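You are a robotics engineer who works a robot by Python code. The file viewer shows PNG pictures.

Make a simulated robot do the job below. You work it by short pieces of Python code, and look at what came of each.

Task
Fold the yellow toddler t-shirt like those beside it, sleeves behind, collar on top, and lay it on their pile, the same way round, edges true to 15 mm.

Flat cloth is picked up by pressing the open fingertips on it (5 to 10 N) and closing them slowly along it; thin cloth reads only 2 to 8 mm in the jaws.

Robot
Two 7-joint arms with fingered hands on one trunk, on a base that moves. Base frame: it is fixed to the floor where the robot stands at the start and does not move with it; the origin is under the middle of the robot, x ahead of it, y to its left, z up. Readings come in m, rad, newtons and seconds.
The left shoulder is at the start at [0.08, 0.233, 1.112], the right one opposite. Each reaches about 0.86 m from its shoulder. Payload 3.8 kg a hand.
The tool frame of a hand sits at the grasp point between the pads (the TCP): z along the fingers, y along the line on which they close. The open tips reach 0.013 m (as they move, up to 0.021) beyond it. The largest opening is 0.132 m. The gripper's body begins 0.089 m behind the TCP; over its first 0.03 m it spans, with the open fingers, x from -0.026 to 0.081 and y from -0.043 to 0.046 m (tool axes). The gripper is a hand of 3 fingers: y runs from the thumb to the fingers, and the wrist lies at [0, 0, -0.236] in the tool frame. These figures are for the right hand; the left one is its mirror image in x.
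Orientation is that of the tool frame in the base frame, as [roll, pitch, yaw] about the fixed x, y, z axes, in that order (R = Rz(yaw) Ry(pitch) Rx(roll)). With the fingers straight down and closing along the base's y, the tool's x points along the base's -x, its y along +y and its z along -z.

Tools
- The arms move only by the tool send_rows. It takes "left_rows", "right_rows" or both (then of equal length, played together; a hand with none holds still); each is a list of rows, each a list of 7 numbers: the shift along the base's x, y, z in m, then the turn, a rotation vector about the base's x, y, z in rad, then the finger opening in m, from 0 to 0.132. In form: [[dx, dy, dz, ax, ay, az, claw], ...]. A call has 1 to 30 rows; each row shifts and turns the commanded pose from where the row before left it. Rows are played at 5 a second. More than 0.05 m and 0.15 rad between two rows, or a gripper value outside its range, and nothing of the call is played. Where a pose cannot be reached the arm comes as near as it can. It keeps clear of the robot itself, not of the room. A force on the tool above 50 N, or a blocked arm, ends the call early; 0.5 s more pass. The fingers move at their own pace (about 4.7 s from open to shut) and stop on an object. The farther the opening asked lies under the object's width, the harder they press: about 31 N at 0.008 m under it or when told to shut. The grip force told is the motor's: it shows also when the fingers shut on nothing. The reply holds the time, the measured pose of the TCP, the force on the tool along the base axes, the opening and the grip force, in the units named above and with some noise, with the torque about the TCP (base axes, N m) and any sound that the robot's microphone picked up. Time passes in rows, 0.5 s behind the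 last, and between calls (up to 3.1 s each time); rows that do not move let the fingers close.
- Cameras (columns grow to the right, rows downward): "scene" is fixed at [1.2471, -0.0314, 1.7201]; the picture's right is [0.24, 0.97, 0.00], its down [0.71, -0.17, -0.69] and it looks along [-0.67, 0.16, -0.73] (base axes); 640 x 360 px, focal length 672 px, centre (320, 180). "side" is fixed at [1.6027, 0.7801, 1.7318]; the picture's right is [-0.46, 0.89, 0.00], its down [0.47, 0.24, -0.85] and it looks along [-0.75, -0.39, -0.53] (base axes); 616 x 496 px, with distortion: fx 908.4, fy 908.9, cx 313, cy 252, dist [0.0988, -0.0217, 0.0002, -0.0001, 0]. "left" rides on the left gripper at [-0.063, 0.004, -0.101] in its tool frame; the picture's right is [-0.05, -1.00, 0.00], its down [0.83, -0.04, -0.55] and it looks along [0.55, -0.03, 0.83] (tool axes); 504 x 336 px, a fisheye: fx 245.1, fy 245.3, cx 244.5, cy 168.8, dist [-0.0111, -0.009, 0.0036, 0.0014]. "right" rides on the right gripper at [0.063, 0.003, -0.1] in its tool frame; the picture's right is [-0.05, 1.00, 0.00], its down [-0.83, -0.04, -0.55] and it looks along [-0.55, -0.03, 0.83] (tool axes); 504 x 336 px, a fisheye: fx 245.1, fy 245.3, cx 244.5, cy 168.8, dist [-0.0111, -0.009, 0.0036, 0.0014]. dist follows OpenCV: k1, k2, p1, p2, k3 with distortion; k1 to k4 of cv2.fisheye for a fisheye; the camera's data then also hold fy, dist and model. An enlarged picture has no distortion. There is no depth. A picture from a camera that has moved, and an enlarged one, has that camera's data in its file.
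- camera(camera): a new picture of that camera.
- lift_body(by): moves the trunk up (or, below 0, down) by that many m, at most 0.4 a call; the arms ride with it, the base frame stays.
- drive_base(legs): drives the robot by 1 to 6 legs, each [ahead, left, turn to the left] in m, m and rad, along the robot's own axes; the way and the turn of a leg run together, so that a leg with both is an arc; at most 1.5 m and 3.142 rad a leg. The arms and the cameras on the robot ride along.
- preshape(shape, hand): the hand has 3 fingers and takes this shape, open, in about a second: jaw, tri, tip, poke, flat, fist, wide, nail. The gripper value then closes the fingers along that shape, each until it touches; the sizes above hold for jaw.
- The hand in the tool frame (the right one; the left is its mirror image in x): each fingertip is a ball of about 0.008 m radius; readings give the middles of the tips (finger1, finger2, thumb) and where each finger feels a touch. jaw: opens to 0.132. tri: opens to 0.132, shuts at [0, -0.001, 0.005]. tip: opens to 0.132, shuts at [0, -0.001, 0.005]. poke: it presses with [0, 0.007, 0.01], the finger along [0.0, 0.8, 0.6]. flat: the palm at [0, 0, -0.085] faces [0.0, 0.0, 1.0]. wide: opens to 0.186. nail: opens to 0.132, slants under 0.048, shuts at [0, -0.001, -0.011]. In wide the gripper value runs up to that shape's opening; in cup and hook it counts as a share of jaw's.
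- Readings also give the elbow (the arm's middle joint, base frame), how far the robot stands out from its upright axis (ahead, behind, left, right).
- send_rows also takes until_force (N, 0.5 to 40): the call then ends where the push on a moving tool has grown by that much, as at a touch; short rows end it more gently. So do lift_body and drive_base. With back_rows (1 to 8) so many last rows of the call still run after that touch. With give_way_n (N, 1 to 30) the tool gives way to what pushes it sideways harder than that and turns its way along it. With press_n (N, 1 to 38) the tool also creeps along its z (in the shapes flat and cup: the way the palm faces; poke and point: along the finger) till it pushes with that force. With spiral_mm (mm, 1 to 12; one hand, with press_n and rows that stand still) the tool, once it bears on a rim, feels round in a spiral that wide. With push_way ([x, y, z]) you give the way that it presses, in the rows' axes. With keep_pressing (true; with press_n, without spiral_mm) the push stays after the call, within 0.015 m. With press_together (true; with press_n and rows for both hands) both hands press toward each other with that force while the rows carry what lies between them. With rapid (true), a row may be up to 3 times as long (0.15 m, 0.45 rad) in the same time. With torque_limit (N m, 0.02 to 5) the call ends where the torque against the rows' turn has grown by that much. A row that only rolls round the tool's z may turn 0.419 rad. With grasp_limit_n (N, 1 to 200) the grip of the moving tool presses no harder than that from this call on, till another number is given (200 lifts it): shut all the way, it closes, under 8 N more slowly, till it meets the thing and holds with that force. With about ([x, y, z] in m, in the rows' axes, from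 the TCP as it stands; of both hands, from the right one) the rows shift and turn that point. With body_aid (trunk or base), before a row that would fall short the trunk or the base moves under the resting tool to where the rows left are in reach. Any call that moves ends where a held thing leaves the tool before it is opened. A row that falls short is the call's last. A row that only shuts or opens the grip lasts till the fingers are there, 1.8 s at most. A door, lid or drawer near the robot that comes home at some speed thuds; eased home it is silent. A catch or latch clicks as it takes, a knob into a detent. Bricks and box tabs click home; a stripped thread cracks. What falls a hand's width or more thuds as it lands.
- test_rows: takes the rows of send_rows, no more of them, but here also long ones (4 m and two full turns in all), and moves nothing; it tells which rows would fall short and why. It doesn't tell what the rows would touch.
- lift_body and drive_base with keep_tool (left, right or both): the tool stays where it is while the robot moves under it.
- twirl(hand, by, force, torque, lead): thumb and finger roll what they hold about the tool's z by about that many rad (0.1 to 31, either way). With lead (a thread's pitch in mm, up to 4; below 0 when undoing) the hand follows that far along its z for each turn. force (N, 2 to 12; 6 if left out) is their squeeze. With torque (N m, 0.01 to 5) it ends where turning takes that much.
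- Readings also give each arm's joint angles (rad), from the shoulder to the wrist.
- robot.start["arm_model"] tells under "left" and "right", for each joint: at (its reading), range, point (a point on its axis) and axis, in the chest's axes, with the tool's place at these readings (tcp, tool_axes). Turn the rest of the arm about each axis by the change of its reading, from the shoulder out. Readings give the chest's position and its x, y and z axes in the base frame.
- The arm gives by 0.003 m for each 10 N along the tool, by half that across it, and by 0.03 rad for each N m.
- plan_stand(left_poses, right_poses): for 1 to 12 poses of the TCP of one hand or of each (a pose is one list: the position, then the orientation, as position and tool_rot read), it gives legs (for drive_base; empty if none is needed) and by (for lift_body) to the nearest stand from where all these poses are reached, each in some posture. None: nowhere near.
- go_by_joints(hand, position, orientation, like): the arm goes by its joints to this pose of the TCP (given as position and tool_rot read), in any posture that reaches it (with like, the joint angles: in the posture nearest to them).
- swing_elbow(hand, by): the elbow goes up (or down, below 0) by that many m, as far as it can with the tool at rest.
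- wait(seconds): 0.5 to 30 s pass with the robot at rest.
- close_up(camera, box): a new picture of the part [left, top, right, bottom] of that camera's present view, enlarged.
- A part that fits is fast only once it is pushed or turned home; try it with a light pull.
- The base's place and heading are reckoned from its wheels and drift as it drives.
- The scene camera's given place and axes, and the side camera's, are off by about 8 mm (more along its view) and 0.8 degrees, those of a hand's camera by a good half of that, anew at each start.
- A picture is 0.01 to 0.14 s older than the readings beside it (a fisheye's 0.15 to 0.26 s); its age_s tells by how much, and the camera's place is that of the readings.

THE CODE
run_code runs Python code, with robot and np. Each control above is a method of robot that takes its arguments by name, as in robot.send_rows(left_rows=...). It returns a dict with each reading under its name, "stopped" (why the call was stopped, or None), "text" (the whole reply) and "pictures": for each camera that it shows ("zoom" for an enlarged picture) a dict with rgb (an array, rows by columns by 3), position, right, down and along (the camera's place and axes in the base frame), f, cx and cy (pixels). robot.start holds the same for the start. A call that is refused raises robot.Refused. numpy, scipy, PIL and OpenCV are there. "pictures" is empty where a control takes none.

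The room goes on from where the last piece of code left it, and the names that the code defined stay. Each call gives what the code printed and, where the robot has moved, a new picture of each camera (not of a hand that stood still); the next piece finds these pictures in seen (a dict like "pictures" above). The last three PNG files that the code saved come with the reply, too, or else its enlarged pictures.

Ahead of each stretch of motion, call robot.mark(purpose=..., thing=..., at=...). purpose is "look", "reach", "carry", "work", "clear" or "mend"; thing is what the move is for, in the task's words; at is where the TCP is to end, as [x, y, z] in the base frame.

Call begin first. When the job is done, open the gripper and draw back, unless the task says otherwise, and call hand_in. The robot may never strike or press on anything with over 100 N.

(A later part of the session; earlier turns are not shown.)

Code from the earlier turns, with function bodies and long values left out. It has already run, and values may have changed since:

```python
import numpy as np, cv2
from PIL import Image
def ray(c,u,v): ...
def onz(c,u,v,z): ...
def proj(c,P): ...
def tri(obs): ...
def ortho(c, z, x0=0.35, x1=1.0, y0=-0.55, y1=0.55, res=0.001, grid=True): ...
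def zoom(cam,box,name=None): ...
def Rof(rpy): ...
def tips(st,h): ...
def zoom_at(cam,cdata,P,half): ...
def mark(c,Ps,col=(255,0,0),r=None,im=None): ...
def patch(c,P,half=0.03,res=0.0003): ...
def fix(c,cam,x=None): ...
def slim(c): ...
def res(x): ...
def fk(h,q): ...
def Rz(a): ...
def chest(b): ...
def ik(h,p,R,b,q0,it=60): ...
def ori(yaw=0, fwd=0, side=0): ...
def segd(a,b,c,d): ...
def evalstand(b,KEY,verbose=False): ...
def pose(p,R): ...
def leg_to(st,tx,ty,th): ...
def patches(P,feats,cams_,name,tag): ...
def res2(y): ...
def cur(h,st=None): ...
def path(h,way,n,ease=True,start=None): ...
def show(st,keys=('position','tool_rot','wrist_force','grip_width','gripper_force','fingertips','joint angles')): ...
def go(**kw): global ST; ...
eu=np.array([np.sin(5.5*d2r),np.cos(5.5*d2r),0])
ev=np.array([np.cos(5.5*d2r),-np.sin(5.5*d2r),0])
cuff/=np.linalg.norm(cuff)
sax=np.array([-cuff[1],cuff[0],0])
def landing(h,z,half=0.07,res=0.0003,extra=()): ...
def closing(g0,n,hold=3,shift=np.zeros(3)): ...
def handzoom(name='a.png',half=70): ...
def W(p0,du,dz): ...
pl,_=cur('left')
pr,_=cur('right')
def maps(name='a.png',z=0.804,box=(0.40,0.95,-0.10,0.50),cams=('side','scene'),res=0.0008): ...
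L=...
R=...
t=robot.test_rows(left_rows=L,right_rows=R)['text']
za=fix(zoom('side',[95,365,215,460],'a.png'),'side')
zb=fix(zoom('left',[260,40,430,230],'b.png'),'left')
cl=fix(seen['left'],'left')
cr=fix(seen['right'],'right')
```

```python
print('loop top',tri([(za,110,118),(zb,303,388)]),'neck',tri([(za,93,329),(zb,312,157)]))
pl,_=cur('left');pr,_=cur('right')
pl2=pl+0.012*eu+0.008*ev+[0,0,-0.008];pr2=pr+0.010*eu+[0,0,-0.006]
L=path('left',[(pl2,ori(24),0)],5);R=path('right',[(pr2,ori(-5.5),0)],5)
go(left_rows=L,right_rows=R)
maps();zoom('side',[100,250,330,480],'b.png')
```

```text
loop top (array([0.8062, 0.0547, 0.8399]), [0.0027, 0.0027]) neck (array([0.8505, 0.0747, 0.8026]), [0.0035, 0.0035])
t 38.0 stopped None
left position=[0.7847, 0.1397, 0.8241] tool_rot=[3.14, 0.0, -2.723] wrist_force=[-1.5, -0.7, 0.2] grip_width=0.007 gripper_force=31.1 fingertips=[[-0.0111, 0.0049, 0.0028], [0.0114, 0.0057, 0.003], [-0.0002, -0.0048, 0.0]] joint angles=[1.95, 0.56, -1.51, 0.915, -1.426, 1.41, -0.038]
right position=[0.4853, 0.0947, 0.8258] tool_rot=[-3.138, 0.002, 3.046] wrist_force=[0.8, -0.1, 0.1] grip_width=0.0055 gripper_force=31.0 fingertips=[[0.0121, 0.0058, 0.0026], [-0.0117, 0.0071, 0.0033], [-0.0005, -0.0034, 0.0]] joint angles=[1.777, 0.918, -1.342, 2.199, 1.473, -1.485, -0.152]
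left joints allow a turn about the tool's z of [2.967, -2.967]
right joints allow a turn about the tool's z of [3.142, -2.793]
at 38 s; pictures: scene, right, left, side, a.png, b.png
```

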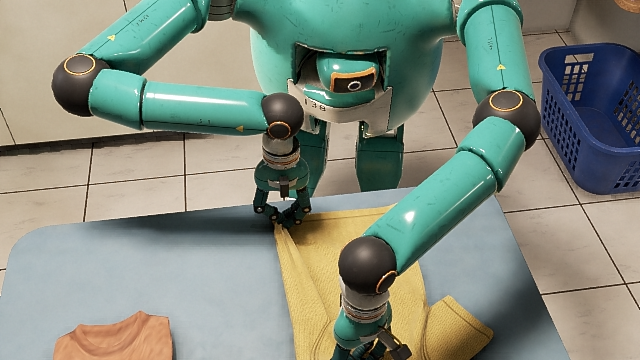

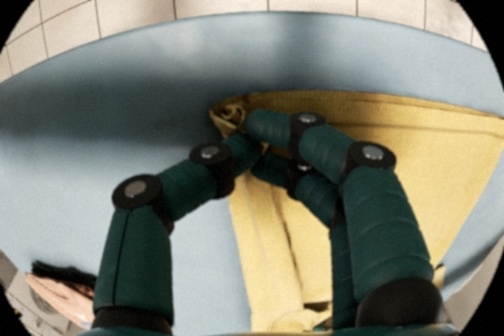

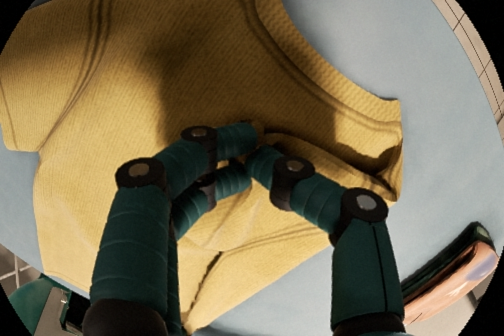

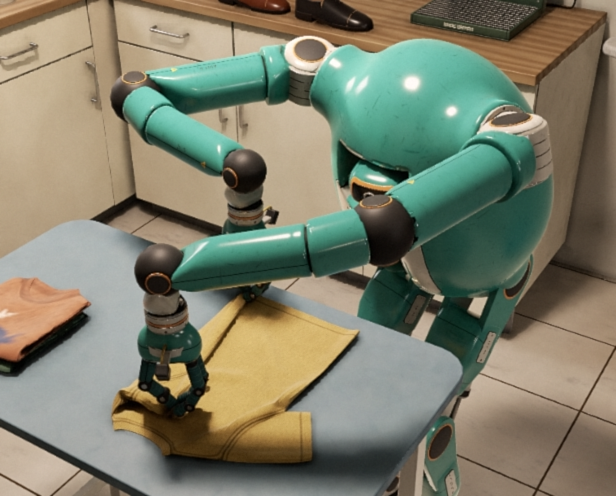

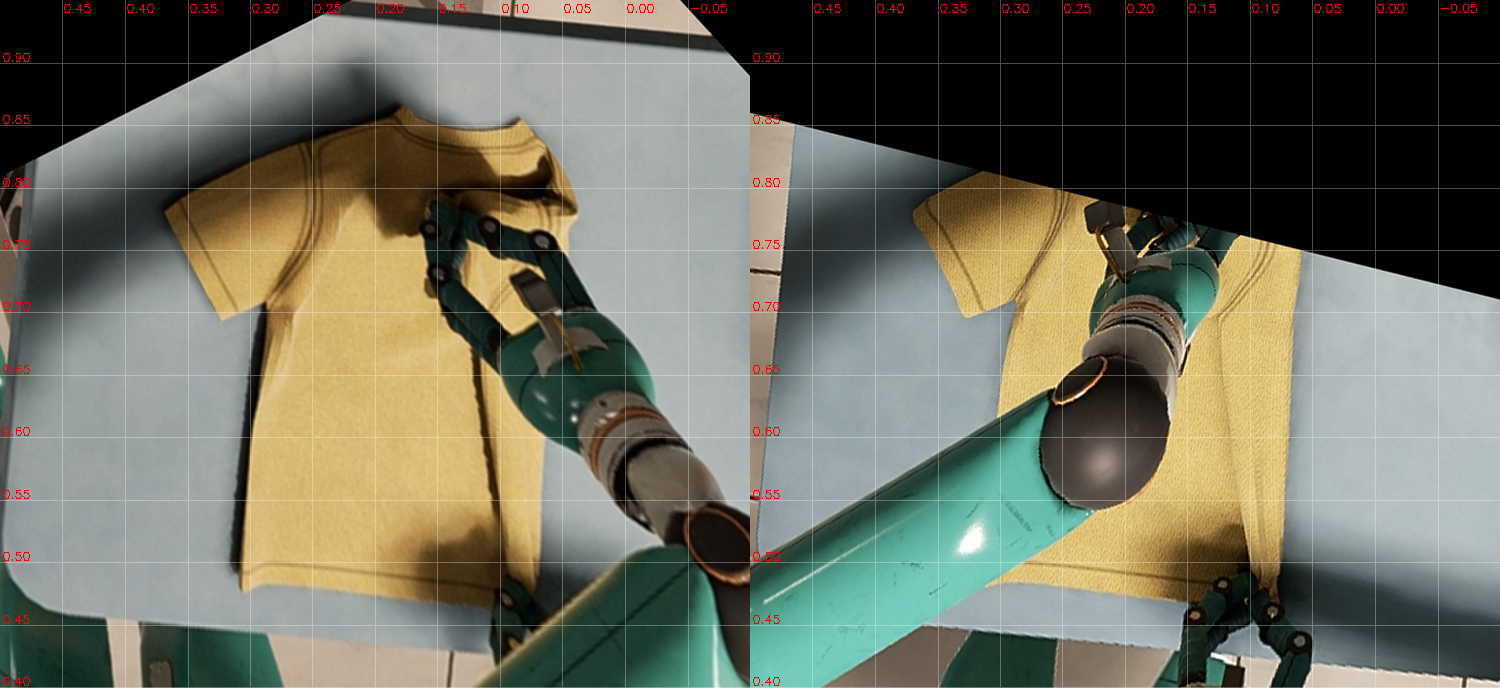

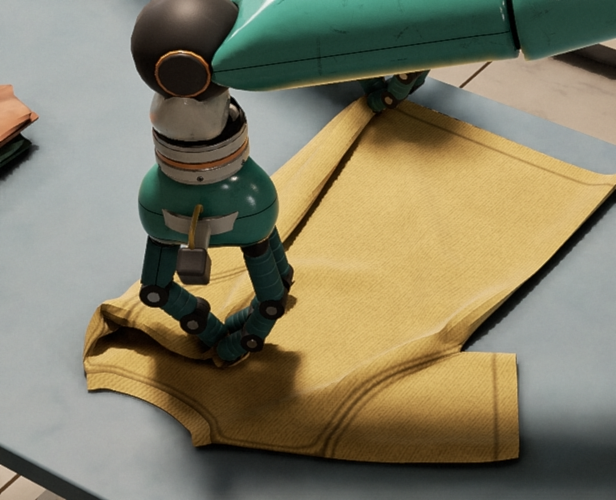

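```python
def opening(g0,g1,n,shift):
    return [[*(np.array(shift,float)/n),0,0,0,float(g)] for g in np.linspace(g0,g1,n+1)[1:]]
yl=cur('left')[1][:,1];yr=cur('right')[1][:,1]
robot.mark(purpose='clear',thing='yellow t-shirt: let go of the first side',at=[0.775,0.16,0.87])
go(left_rows=opening(0.006,0.04,8,0.017*yl+[0,0,0.001]),right_rows=opening(0.005,0.037,8,0.016*yr))
zoom('side',[100,250,330,480],'b.png');handzoom('c.png',110)
```

```text
t 40.1 stopped None
left position=[0.777, 0.1556, 0.8249] tool_rot=[3.138, 0.002, -2.721] wrist_force=[-0.1, -0.5, 0.1] grip_width=0.0394 gripper_force=0.0 fingertips=[[-0.0116, 0.0274, 0.0051], [0.0124, 0.0275, 0.0047], [-0.0006, -0.0284, 0.0036]] joint angles=[1.946, 0.635, -1.511, 1.045, -1.435, 1.398, 0.019]
right position=[0.486, 0.11, 0.8256] tool_rot=[-3.136, 0.002, 3.048] wrist_force=[-0.1, 0.0, 0.0] grip_width=0.0362 gripper_force=0.1 fingertips=[[0.0115, 0.0262, 0.0051], [-0.0119, 0.0269, 0.0054], [-0.0002, -0.0281, 0.004]] joint angles=[1.801, 0.871, -1.356, 2.187, 1.475, -1.484, -0.112]
left joints allow a turn about the tool's z of [2.967, -2.967]
right joints allow a turn about the tool's z of [3.142, -2.793]
at 40 s; pictures: scene, right, left, side, b.png, c.png
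```

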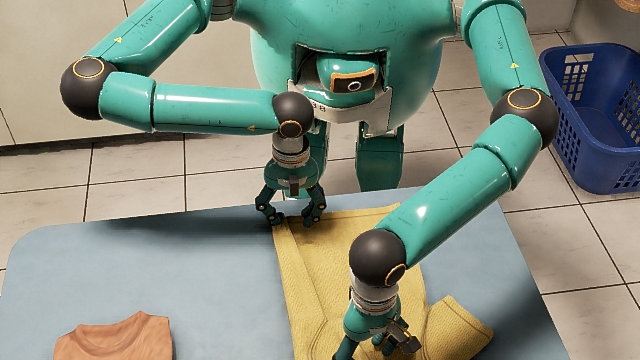

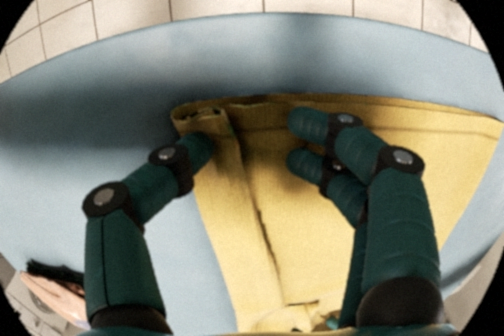

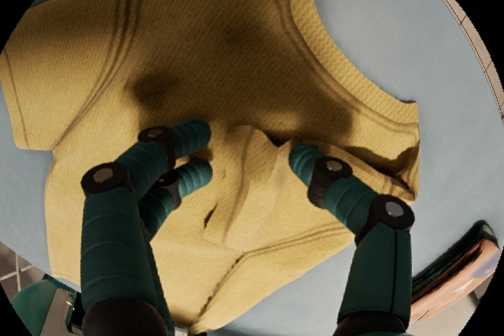

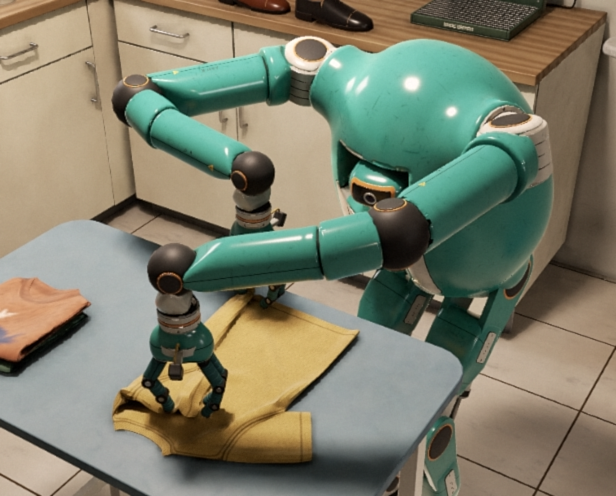

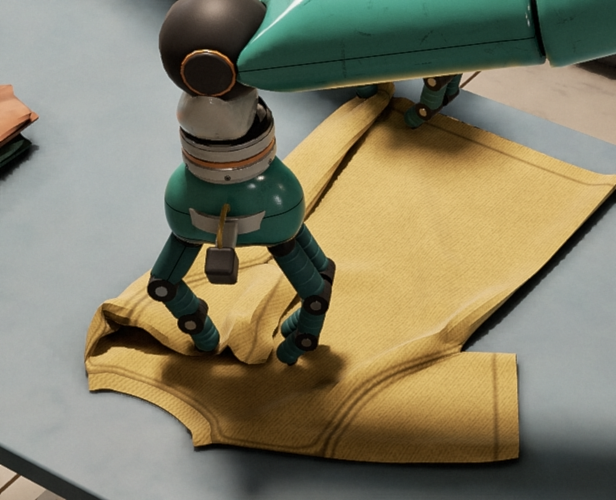

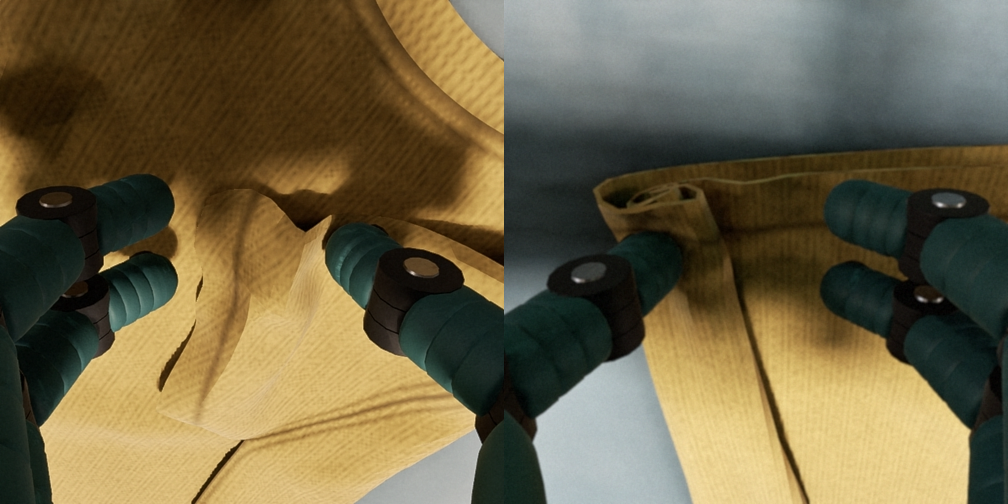

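```python
pl,_=cur('left');pr,_=cur('right')
L=path('left',[(pl+[0,0.004,0.03],ori(24),0.04,0.25),((0.777,0.26,0.885),ori(25),0.036,0.65),((0.778,0.33,0.862),ori(26),0.034,1)],14)
R=path('right',[(pr+[0,0.004,0.03],ori(-5.5),0.037,0.25),((0.497,0.21,0.885),ori(-5.5),0.03,0.65),((0.506,0.28,0.862),ori(-5.5),0.026,1)],14)
t=robot.test_rows(left_rows=L,right_rows=R)['text'];print(t)
robot.mark(purpose='reach',thing='yellow t-shirt: second sleeve and hem corner',at=[0.778,0.335,0.817])
if t.startswith('every'):go(left_rows=L,right_rows=R)
maps();zoom('side',[90,270,290,450],'b.png')
Image.fromarray(np.hstack([landing('left',0.804),landing('right',0.804)])).save('c.png')
```

```text
every row is in reach
left fingertips at the last pose, as now bent (base frame): [[0.776, 0.36, 0.857], [0.755, 0.349, 0.857], [0.791, 0.303, 0.858]]
right fingertips at the last pose, as now bent (base frame): [[0.497, 0.307, 0.857], [0.521, 0.305, 0.857], [0.503, 0.252, 0.858]]
t 43.4 stopped None
left position=[0.7778, 0.3298, 0.8627] tool_rot=[-3.135, -0.005, -2.684] wrist_force=[-0.2, -0.4, 0.1] grip_width=0.0339 gripper_force=0.0 fingertips=[[-0.0122, 0.025, 0.0046], [0.0124, 0.0252, 0.0047], [0.0, -0.0257, 0.0037]] joint angles=[1.925, 1.189, -1.511, 1.555, -1.407, 1.384, 0.01]
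right position=[0.5061, 0.2801, 0.8619] tool_rot=[3.14, -0.005, 3.042] wrist_force=[0.0, -0.1, -0.1] grip_width=0.0258 gripper_force=0.1 fingertips=[[0.0123, 0.0214, 0.0052], [-0.0116, 0.0204, 0.0047], [0.0002, -0.0218, 0.0042]] joint angles=[2.012, 0.368, -1.332, 1.854, 1.583, -1.531, 0.093]
left joints allow a turn about the tool's z of [2.967, -2.967]
right joints allow a turn about the tool's z of [2.793, -2.967]
at 43 s; pictures: scene, right, left, side, a.png, b.png, c.png
```

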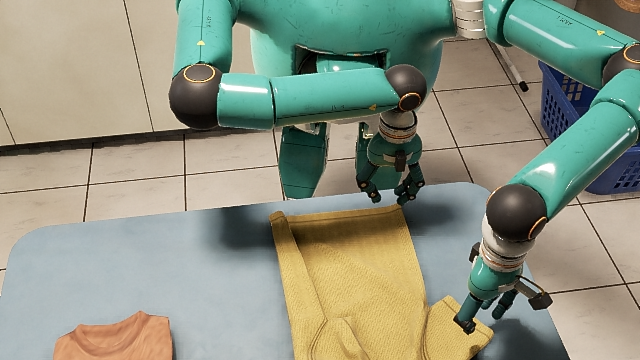

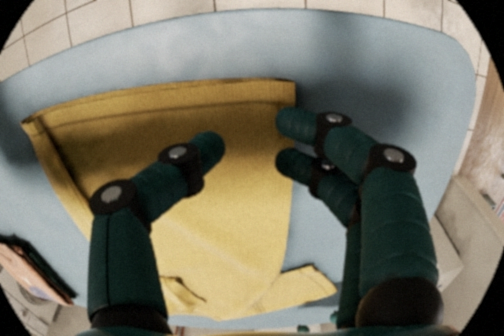

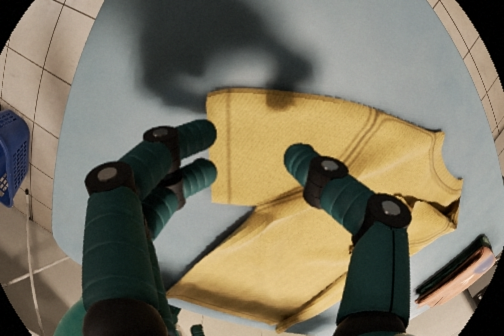

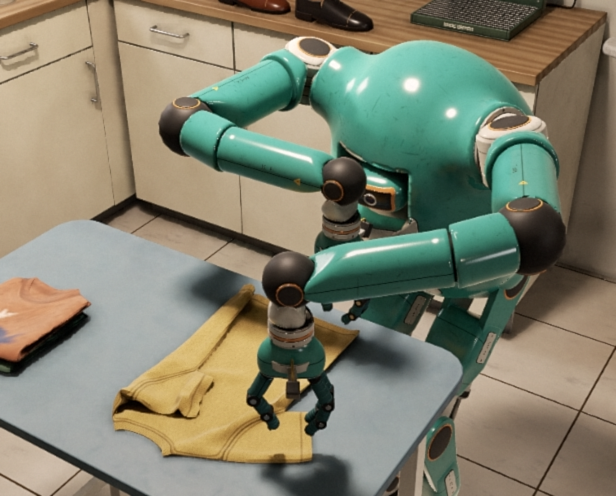

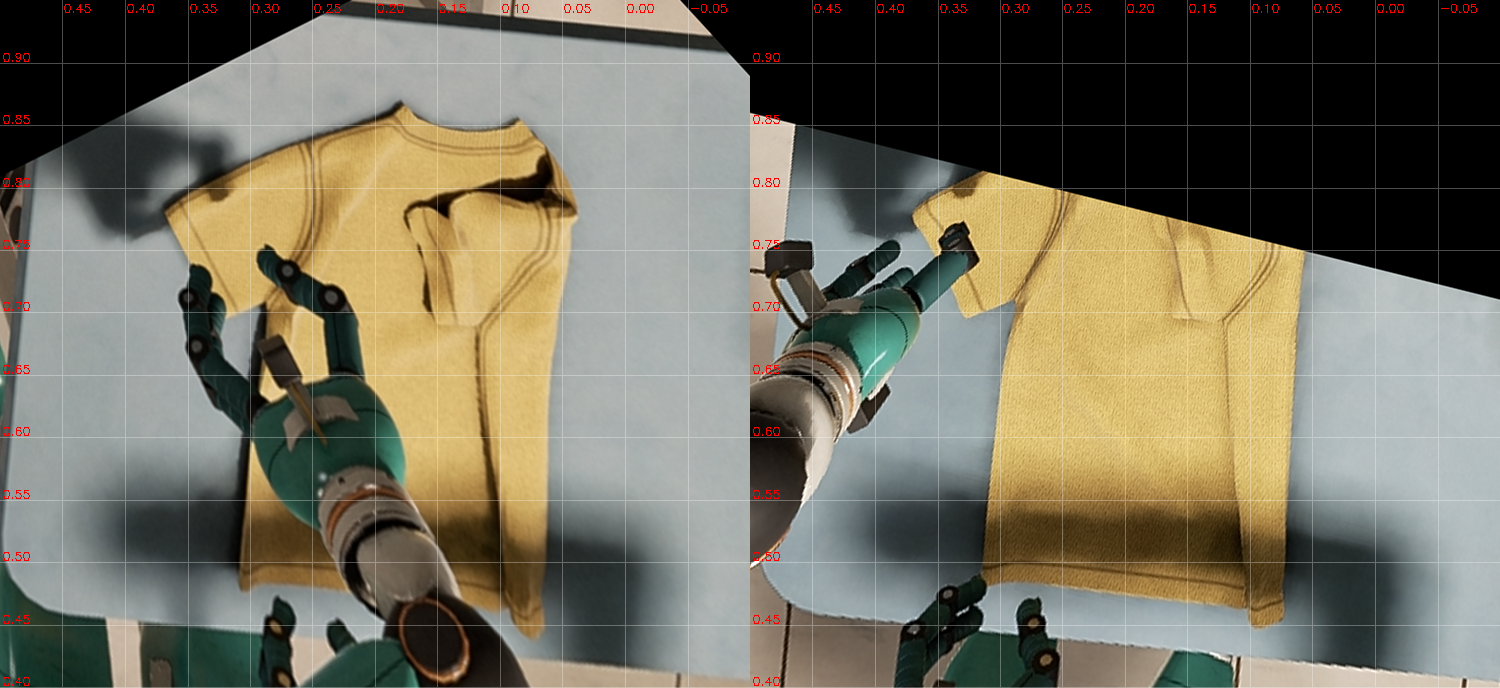

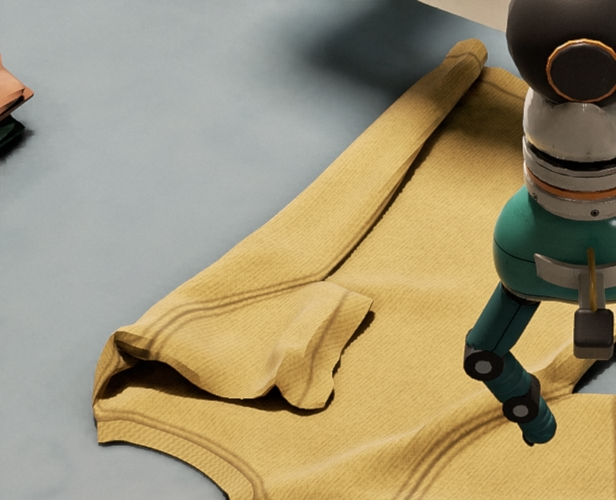

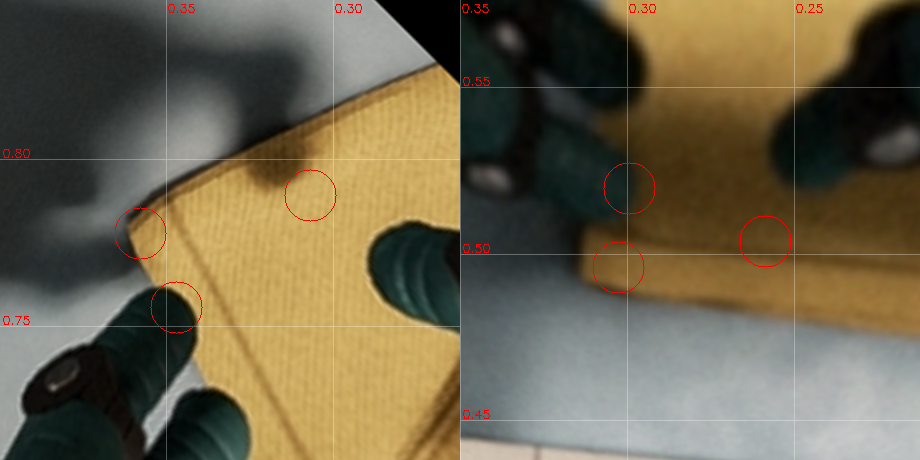

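```python
pl,_=cur('left');pr,_=cur('right')
tl=pl-0.004*cuff+0.002*sax;tl[2]=0.823;tr=pr+0.0085*eu+0.001*ev;tr[2]=0.824
go(left_rows=path('left',[(tl,ori(26),0.030)],6),right_rows=path('right',[(tr,ori(-5.5),0.025)],6))
go(left_rows=[[0,0,0,0,0,0,0.030]]*5,right_rows=[[0,0,0,0,0,0,0.025]]*5,press_n=7)
handzoom('a.png',90)
```

```text
t 44.9 stopped None
left position=[0.7732, 0.3291, 0.8224] tool_rot=[3.141, -0.002, -2.684] wrist_force=[-0.5, -0.2, 0.2] grip_width=0.0296 gripper_force=0.1 fingertips=[[-0.012, 0.0234, 0.0056], [0.0124, 0.0233, 0.0047], [-0.0003, -0.0246, 0.0038]] joint angles=[1.871, 1.155, -1.555, 1.56, -1.447, 1.306, 0.033]
right position=[0.5084, 0.2884, 0.824] tool_rot=[3.14, 0.0, 3.047] wrist_force=[-0.3, -0.2, -0.1] grip_width=0.0261 gripper_force=0.0 fingertips=[[0.0123, 0.0214, 0.0052], [-0.0125, 0.0209, 0.0048], [0.0002, -0.0218, 0.0042]] joint angles=[1.957, 0.319, -1.396, 1.815, 1.501, -1.484, 0.084]
left joints allow a turn about the tool's z of [2.967, -2.967]
right joints allow a turn about the tool's z of [2.967, -2.967]
t 46.4 stopped None
left position=[0.774, 0.329, 0.8169] tool_rot=[-3.14, 0.0, -2.684] wrist_force=[-0.4, 0.5, 6.7] grip_width=0.0302 gripper_force=0.1 fingertips=[[-0.012, 0.0234, 0.0056], [0.0124, 0.0233, 0.0047], [-0.0003, -0.0246, 0.0038]] joint angles=[1.859, 1.15, -1.557, 1.552, -1.454, 1.293, 0.031]
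right position=[0.5085, 0.2892, 0.8188] tool_rot=[3.138, 0.004, 3.047] wrist_force=[0.1, -1.3, 11.3] grip_width=0.0244 gripper_force=0.1 fingertips=[[0.0123, 0.0199, 0.005], [-0.0124, 0.0192, 0.0047], [0.0002, -0.0218, 0.0042]] joint angles=[1.948, 0.314, -1.405, 1.81, 1.487, -1.477, 0.084]
left_mean force [-0.37, 0.14, 4.32]
right_mean force [0.09, -0.3, 4.35]
left joints allow a turn about the tool's z of [2.967, -2.967]
right joints allow a turn about the tool's z of [2.967, -2.967]
at 46 s; pictures: scene, right, left, side, a.png
```

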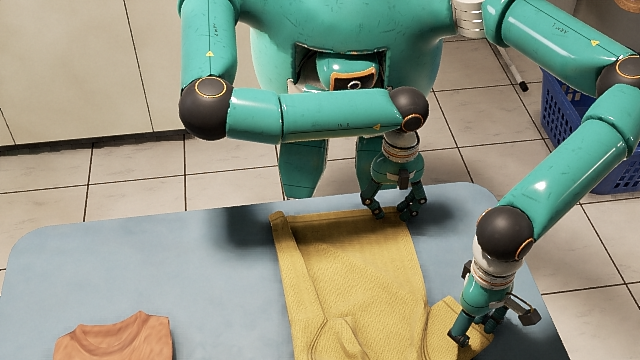

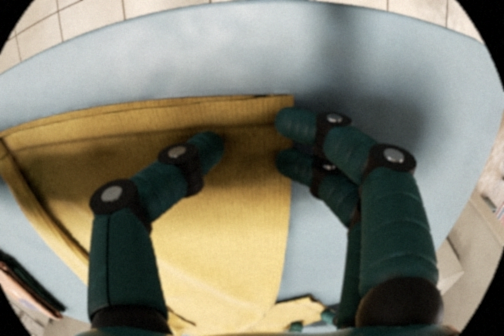

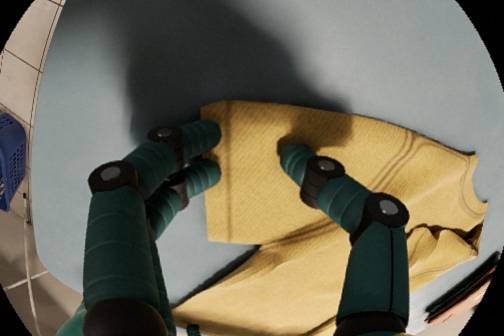

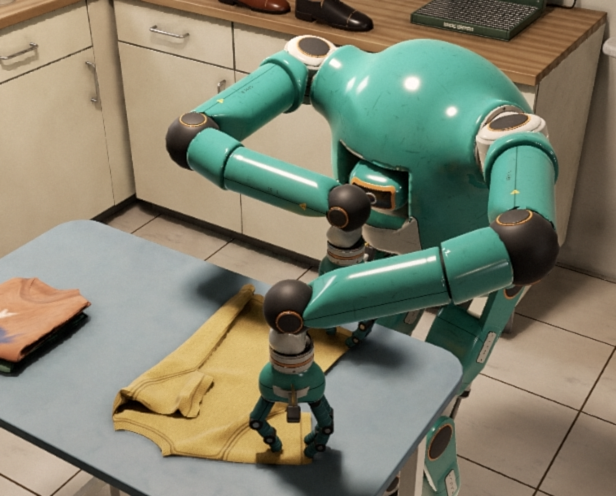

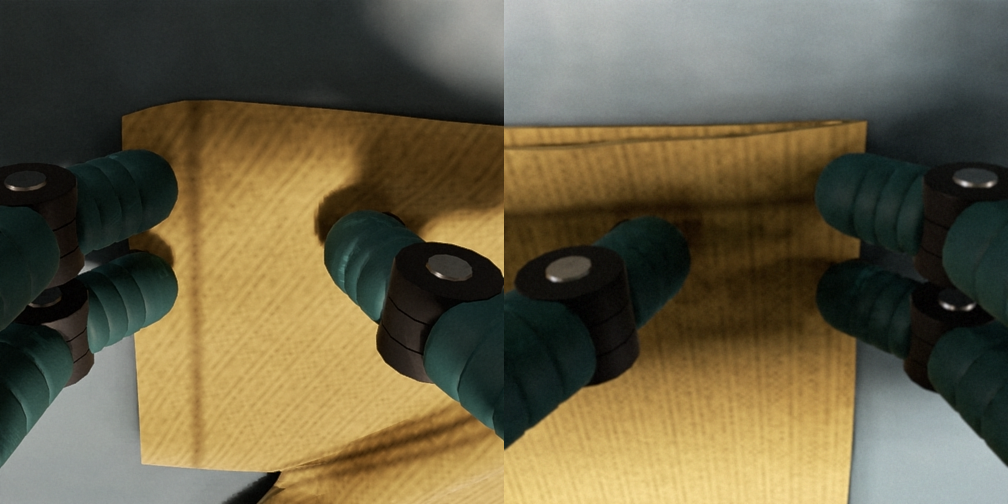

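```python
yl=cur('left')[1][:,1];yr=cur('right')[1][:,1]
def pinch_rows(g0,n,shift,hold=3):
    gs=np.linspace(g0,0.004,n+1)[1:]
    return [[*(np.array(shift,float)/n),0,0,0,float(g)] for g in gs]+[[0,0,0,0,0,0,0.0]]*hold
robot.mark(purpose='work',thing='yellow t-shirt: pinch the second sleeve and hem corner',at=[0.781,0.314,0.815])
go(left_rows=pinch_rows(0.030,6,-0.016*yl),right_rows=pinch_rows(0.025,6,-0.014*yr),press_n=7)
handzoom('a.png',70);maps('b.png')
```

```text
t 48.7 stopped None
left position=[0.7805, 0.3155, 0.8139] tool_rot=[-3.14, 0.002, -2.683] wrist_force=[-1.2, 1.4, 7.5] grip_width=0.0101 gripper_force=31.0 fingertips=[[-0.0126, 0.0067, 0.0021], [0.0124, 0.0068, 0.0018], [-0.0002, -0.0038, -0.0011]] joint angles=[1.861, 1.1, -1.553, 1.492, -1.454, 1.3, 0.023]
right position=[0.507, 0.2767, 0.8161] tool_rot=[3.135, 0.004, 3.049] wrist_force=[0.6, 1.8, 7.6] grip_width=0.0072 gripper_force=31.0 fingertips=[[0.012, 0.0057, 0.0023], [-0.0119, 0.0058, 0.0027], [-0.0012, -0.0038, 0.0004]] joint angles=[1.932, 0.354, -1.408, 1.848, 1.478, -1.47, 0.079]
left_mean force [-1.29, 1.44, 7.73]
right_mean force [0.58, 1.71, 7.32]
left joints allow a turn about the tool's z of [2.967, -2.967]
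right joints allow a turn about the tool's z of [2.967, -2.967]
at 49 s; pictures: scene, right, left, side, a.png, b.png
```

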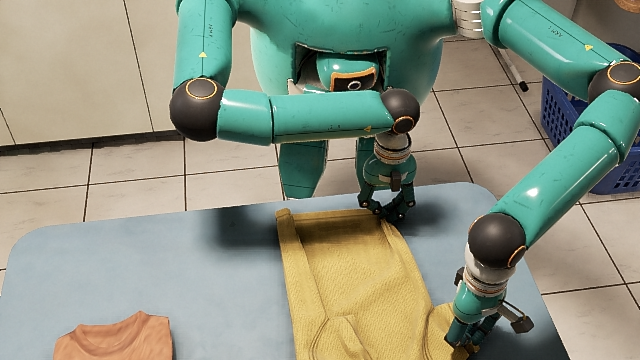

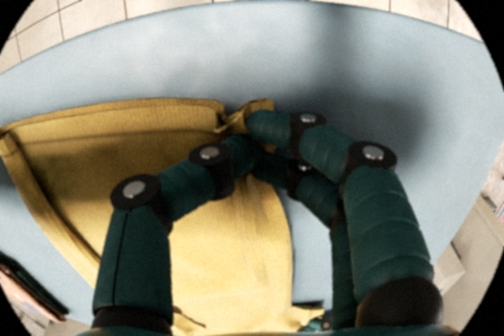

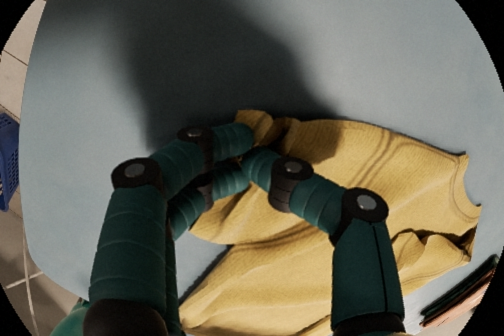

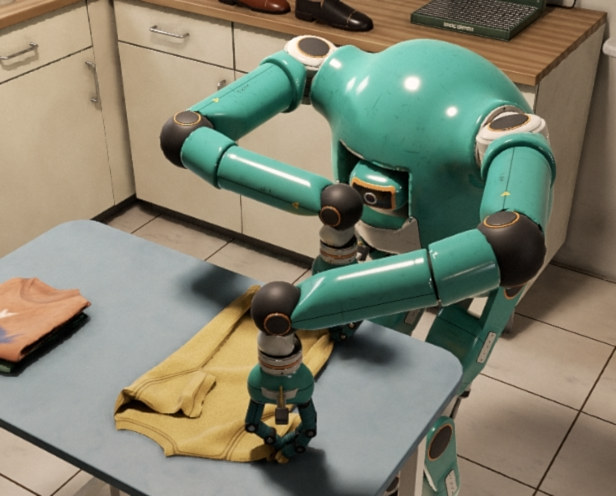

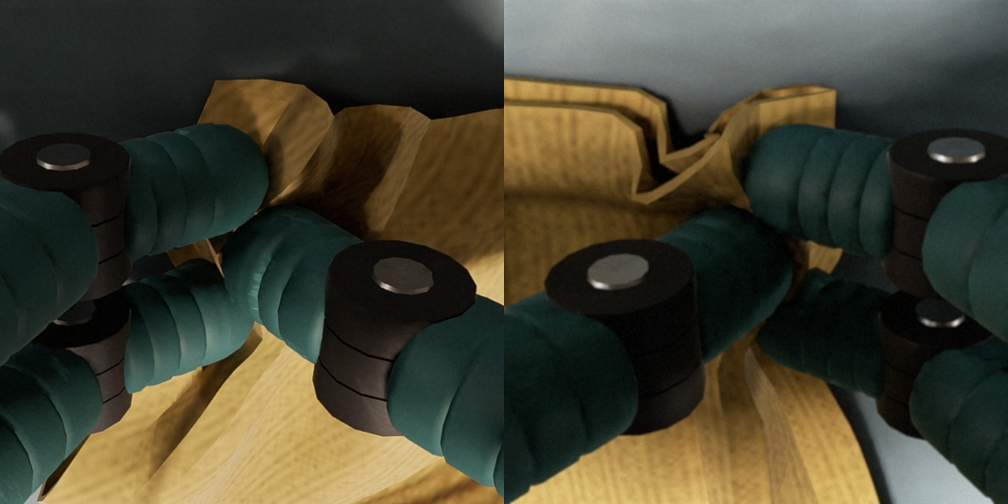

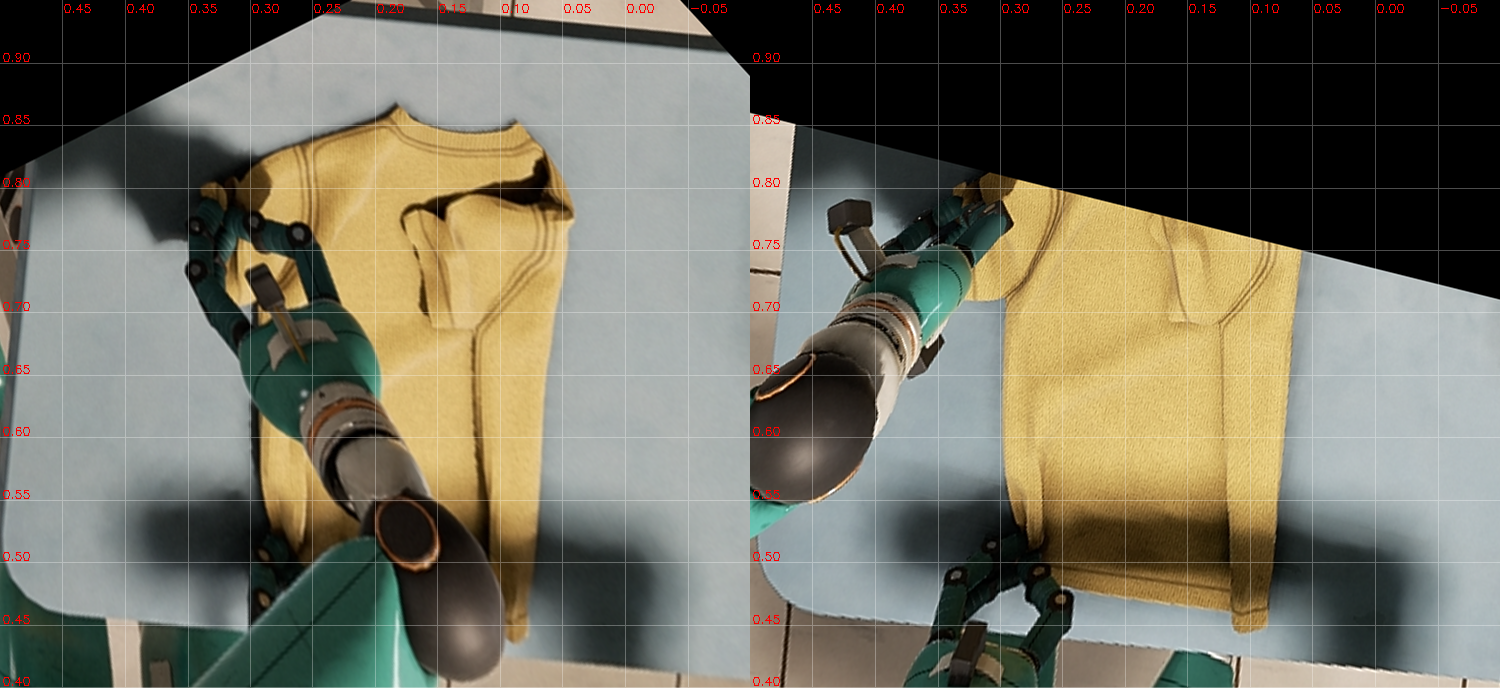

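```python
L=path('left',[((0.780,0.297,0.866),ori(17,14,0),0),((0.774,0.226,0.903),ori(-5,27,0),0),((0.768,0.157,0.882),ori(-26,18,0),0),((0.763,0.127,0.843),ori(-35,4,0),0)],26)
R=path('right',[((0.5065,0.272,0.834),ori(-5.5,0,6),0),((0.505,0.252,0.846),ori(-5.5,0,18),0),((0.503,0.233,0.843),ori(-5.5,0,29),0),((0.502,0.224,0.835),ori(-5.5,0,35),0)],26)
t=robot.test_rows(left_rows=L,right_rows=R)['text'];print(t)
robot.mark(purpose='work',thing='yellow t-shirt: fold the second side and sleeve behind',at=[0.763,0.127,0.835])
if t.startswith('every'):
    go(left_rows=L,right_rows=R)
    maps();zoom('side',[90,270,330,470],'b.png');handzoom('c.png',100)
```

```text
every row is in reach
left fingertips at the last pose, as now bent (base frame): [[0.777, 0.125, 0.839], [0.758, 0.139, 0.837], [0.761, 0.123, 0.841]]
right fingertips at the last pose, as now bent (base frame): [[0.491, 0.229, 0.833], [0.515, 0.228, 0.832], [0.502, 0.219, 0.829]]
t 54.2 stopped None
left position=[0.7634, 0.1272, 0.8396] tool_rot=[3.137, 0.073, 2.526] wrist_force=[-0.3, 0.0, 0.3] grip_width=0.009 gripper_force=31.1 fingertips=[[-0.0123, 0.0054, 0.0025], [0.0124, 0.0068, 0.0018], [-0.0002, -0.0038, -0.0011]] joint angles=[1.984, 0.632, -1.517, 1.138, -1.473, 1.351, -0.906]
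right position=[0.502, 0.2228, 0.8313] tool_rot=[2.533, 0.0, 3.042] wrist_force=[0.0, 0.1, 0.1] grip_width=0.0055 gripper_force=31.1 fingertips=[[0.012, 0.0059, 0.0032], [-0.0116, 0.0046, 0.0029], [-0.0012, -0.0038, 0.0004]] joint angles=[1.539, 0.866, -1.187, 2.164, 1.464, -1.016, -0.253]
left joints allow a turn about the tool's z of [2.094, -4.014]
right joints allow a turn about the tool's z of [3.316, -2.618]
at 54 s; pictures: scene, right, left, side, a.png, b.png, c.png
```

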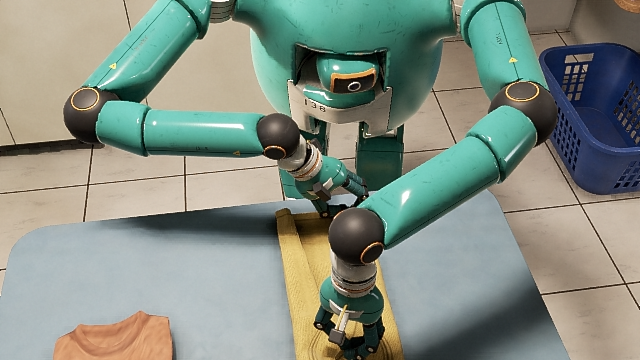

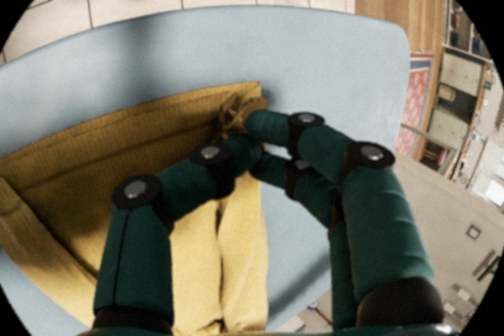

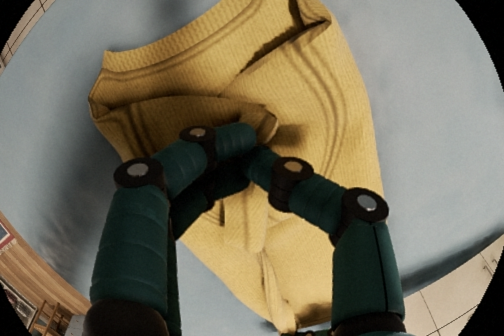

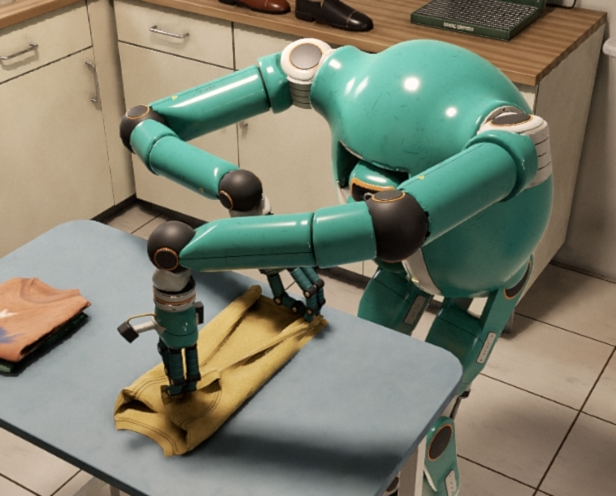

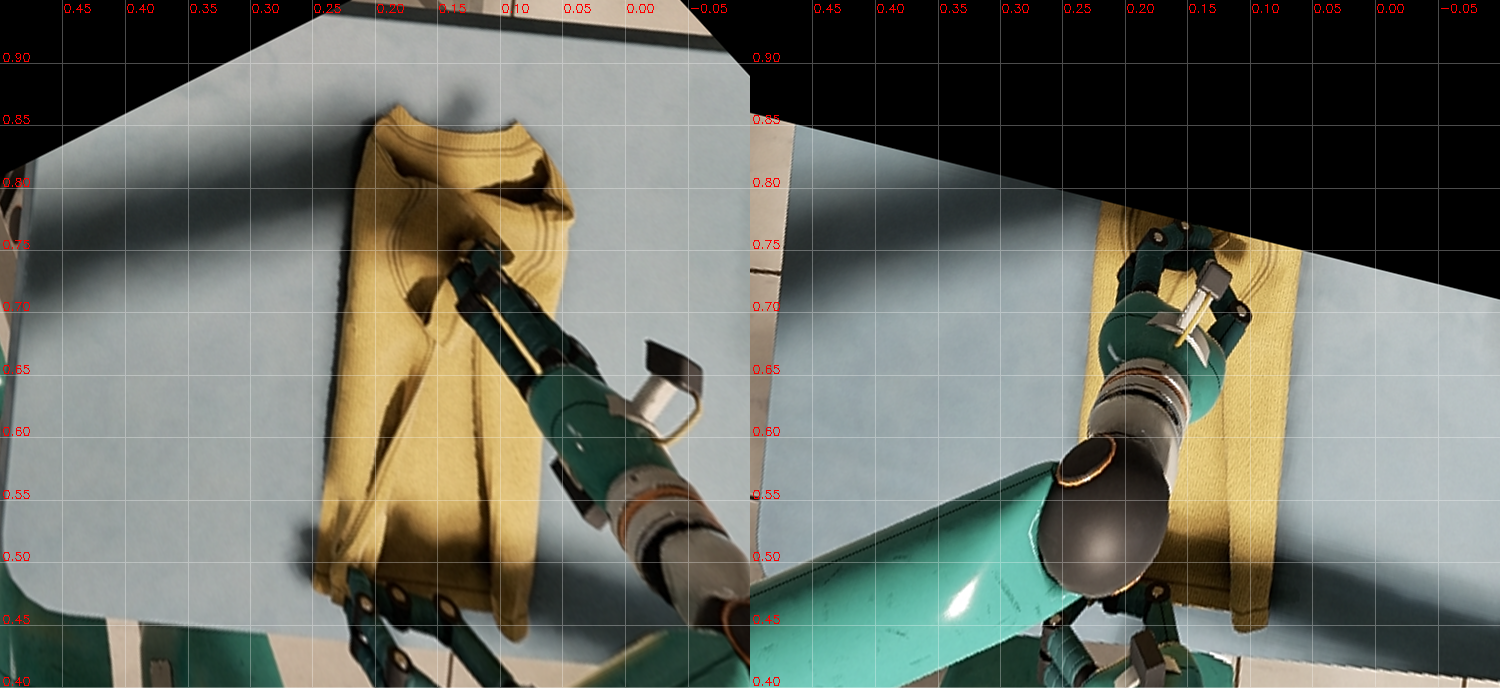

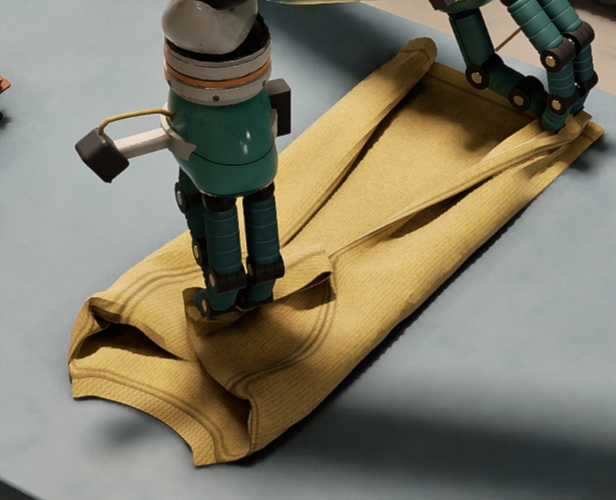

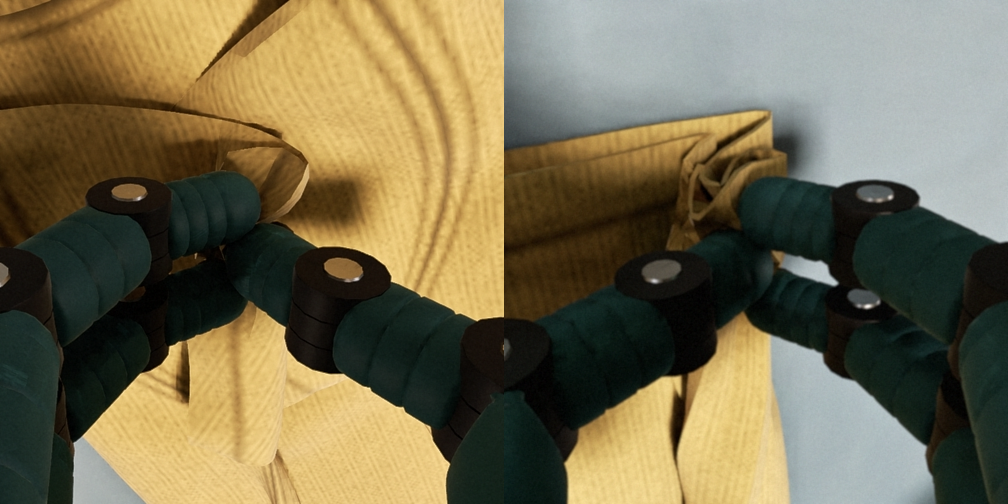

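```python
pl,Rl=cur('left');pr,_=cur('right');dl=-Rl[:,1].copy();dl[2]=0
def at(p,d,z):q=p+d;q[2]=z;return q
L=path('left',[(at(pl,0.012*dl,0.838),ori(-35,2,-4),0.016,0.3),(at(pl,0.035*dl,0.838),ori(-35,0,-11),0.026,0.65),(at(pl,0.062*dl,0.840),ori(-35,0,-15),0.026,1)],15)
R=path('right',[(at(pr,-0.012*eu,0.829),ori(-5.5,0,22),0.014,0.3),(at(pr,-0.036*eu,0.827),ori(-5.5,0,4),0.024,0.65),(at(pr,-0.060*eu,0.828),ori(-5.5,0,-8),0.024,1)],15)
t=robot.test_rows(left_rows=L,right_rows=R)['text'];print(t)
robot.mark(purpose='work',thing='yellow t-shirt: smooth the second sleeve and side flat',at=[0.728,0.076,0.84])
if t.startswith('every'):
    go(left_rows=L,right_rows=R)
    maps();zoom('side',[90,270,330,470],'b.png');handzoom('c.png',100)
```

```text
every row is in reach
left fingertips at the last pose, as now bent (base frame): [[0.74, 0.073, 0.835], [0.721, 0.088, 0.836], [0.725, 0.073, 0.842]]
right fingertips at the last pose, as now bent (base frame): [[0.485, 0.169, 0.824], [0.508, 0.166, 0.824], [0.496, 0.158, 0.829]]
t 57.7 stopped None
left position=[0.7273, 0.0758, 0.8397] tool_rot=[-2.882, -0.005, 2.529] wrist_force=[-0.1, -0.1, 0.2] grip_width=0.0249 gripper_force=0.1 fingertips=[[-0.012, 0.0211, 0.0048], [0.0117, 0.0212, 0.0047], [-0.0002, -0.0213, 0.0044]] joint angles=[1.918, 0.552, -1.388, 0.991, -1.306, 1.337, -1.019]
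right position=[0.4962, 0.1623, 0.8278] tool_rot=[-3.005, -0.002, 3.047] wrist_force=[0.1, 0.1, 0.7] grip_width=0.022 gripper_force=0.1 fingertips=[[0.0123, 0.0188, 0.005], [-0.0118, 0.0192, 0.0055], [-0.0009, -0.0209, 0.004]] joint angles=[1.915, 0.609, -1.417, 2.039, 1.508, -1.59, 0.016]
left joints allow a turn about the tool's z of [1.92, -4.189]
right joints allow a turn about the tool's z of [2.967, -2.967]
at 58 s; pictures: scene, right, left, side, a.png, b.png, c.png
```

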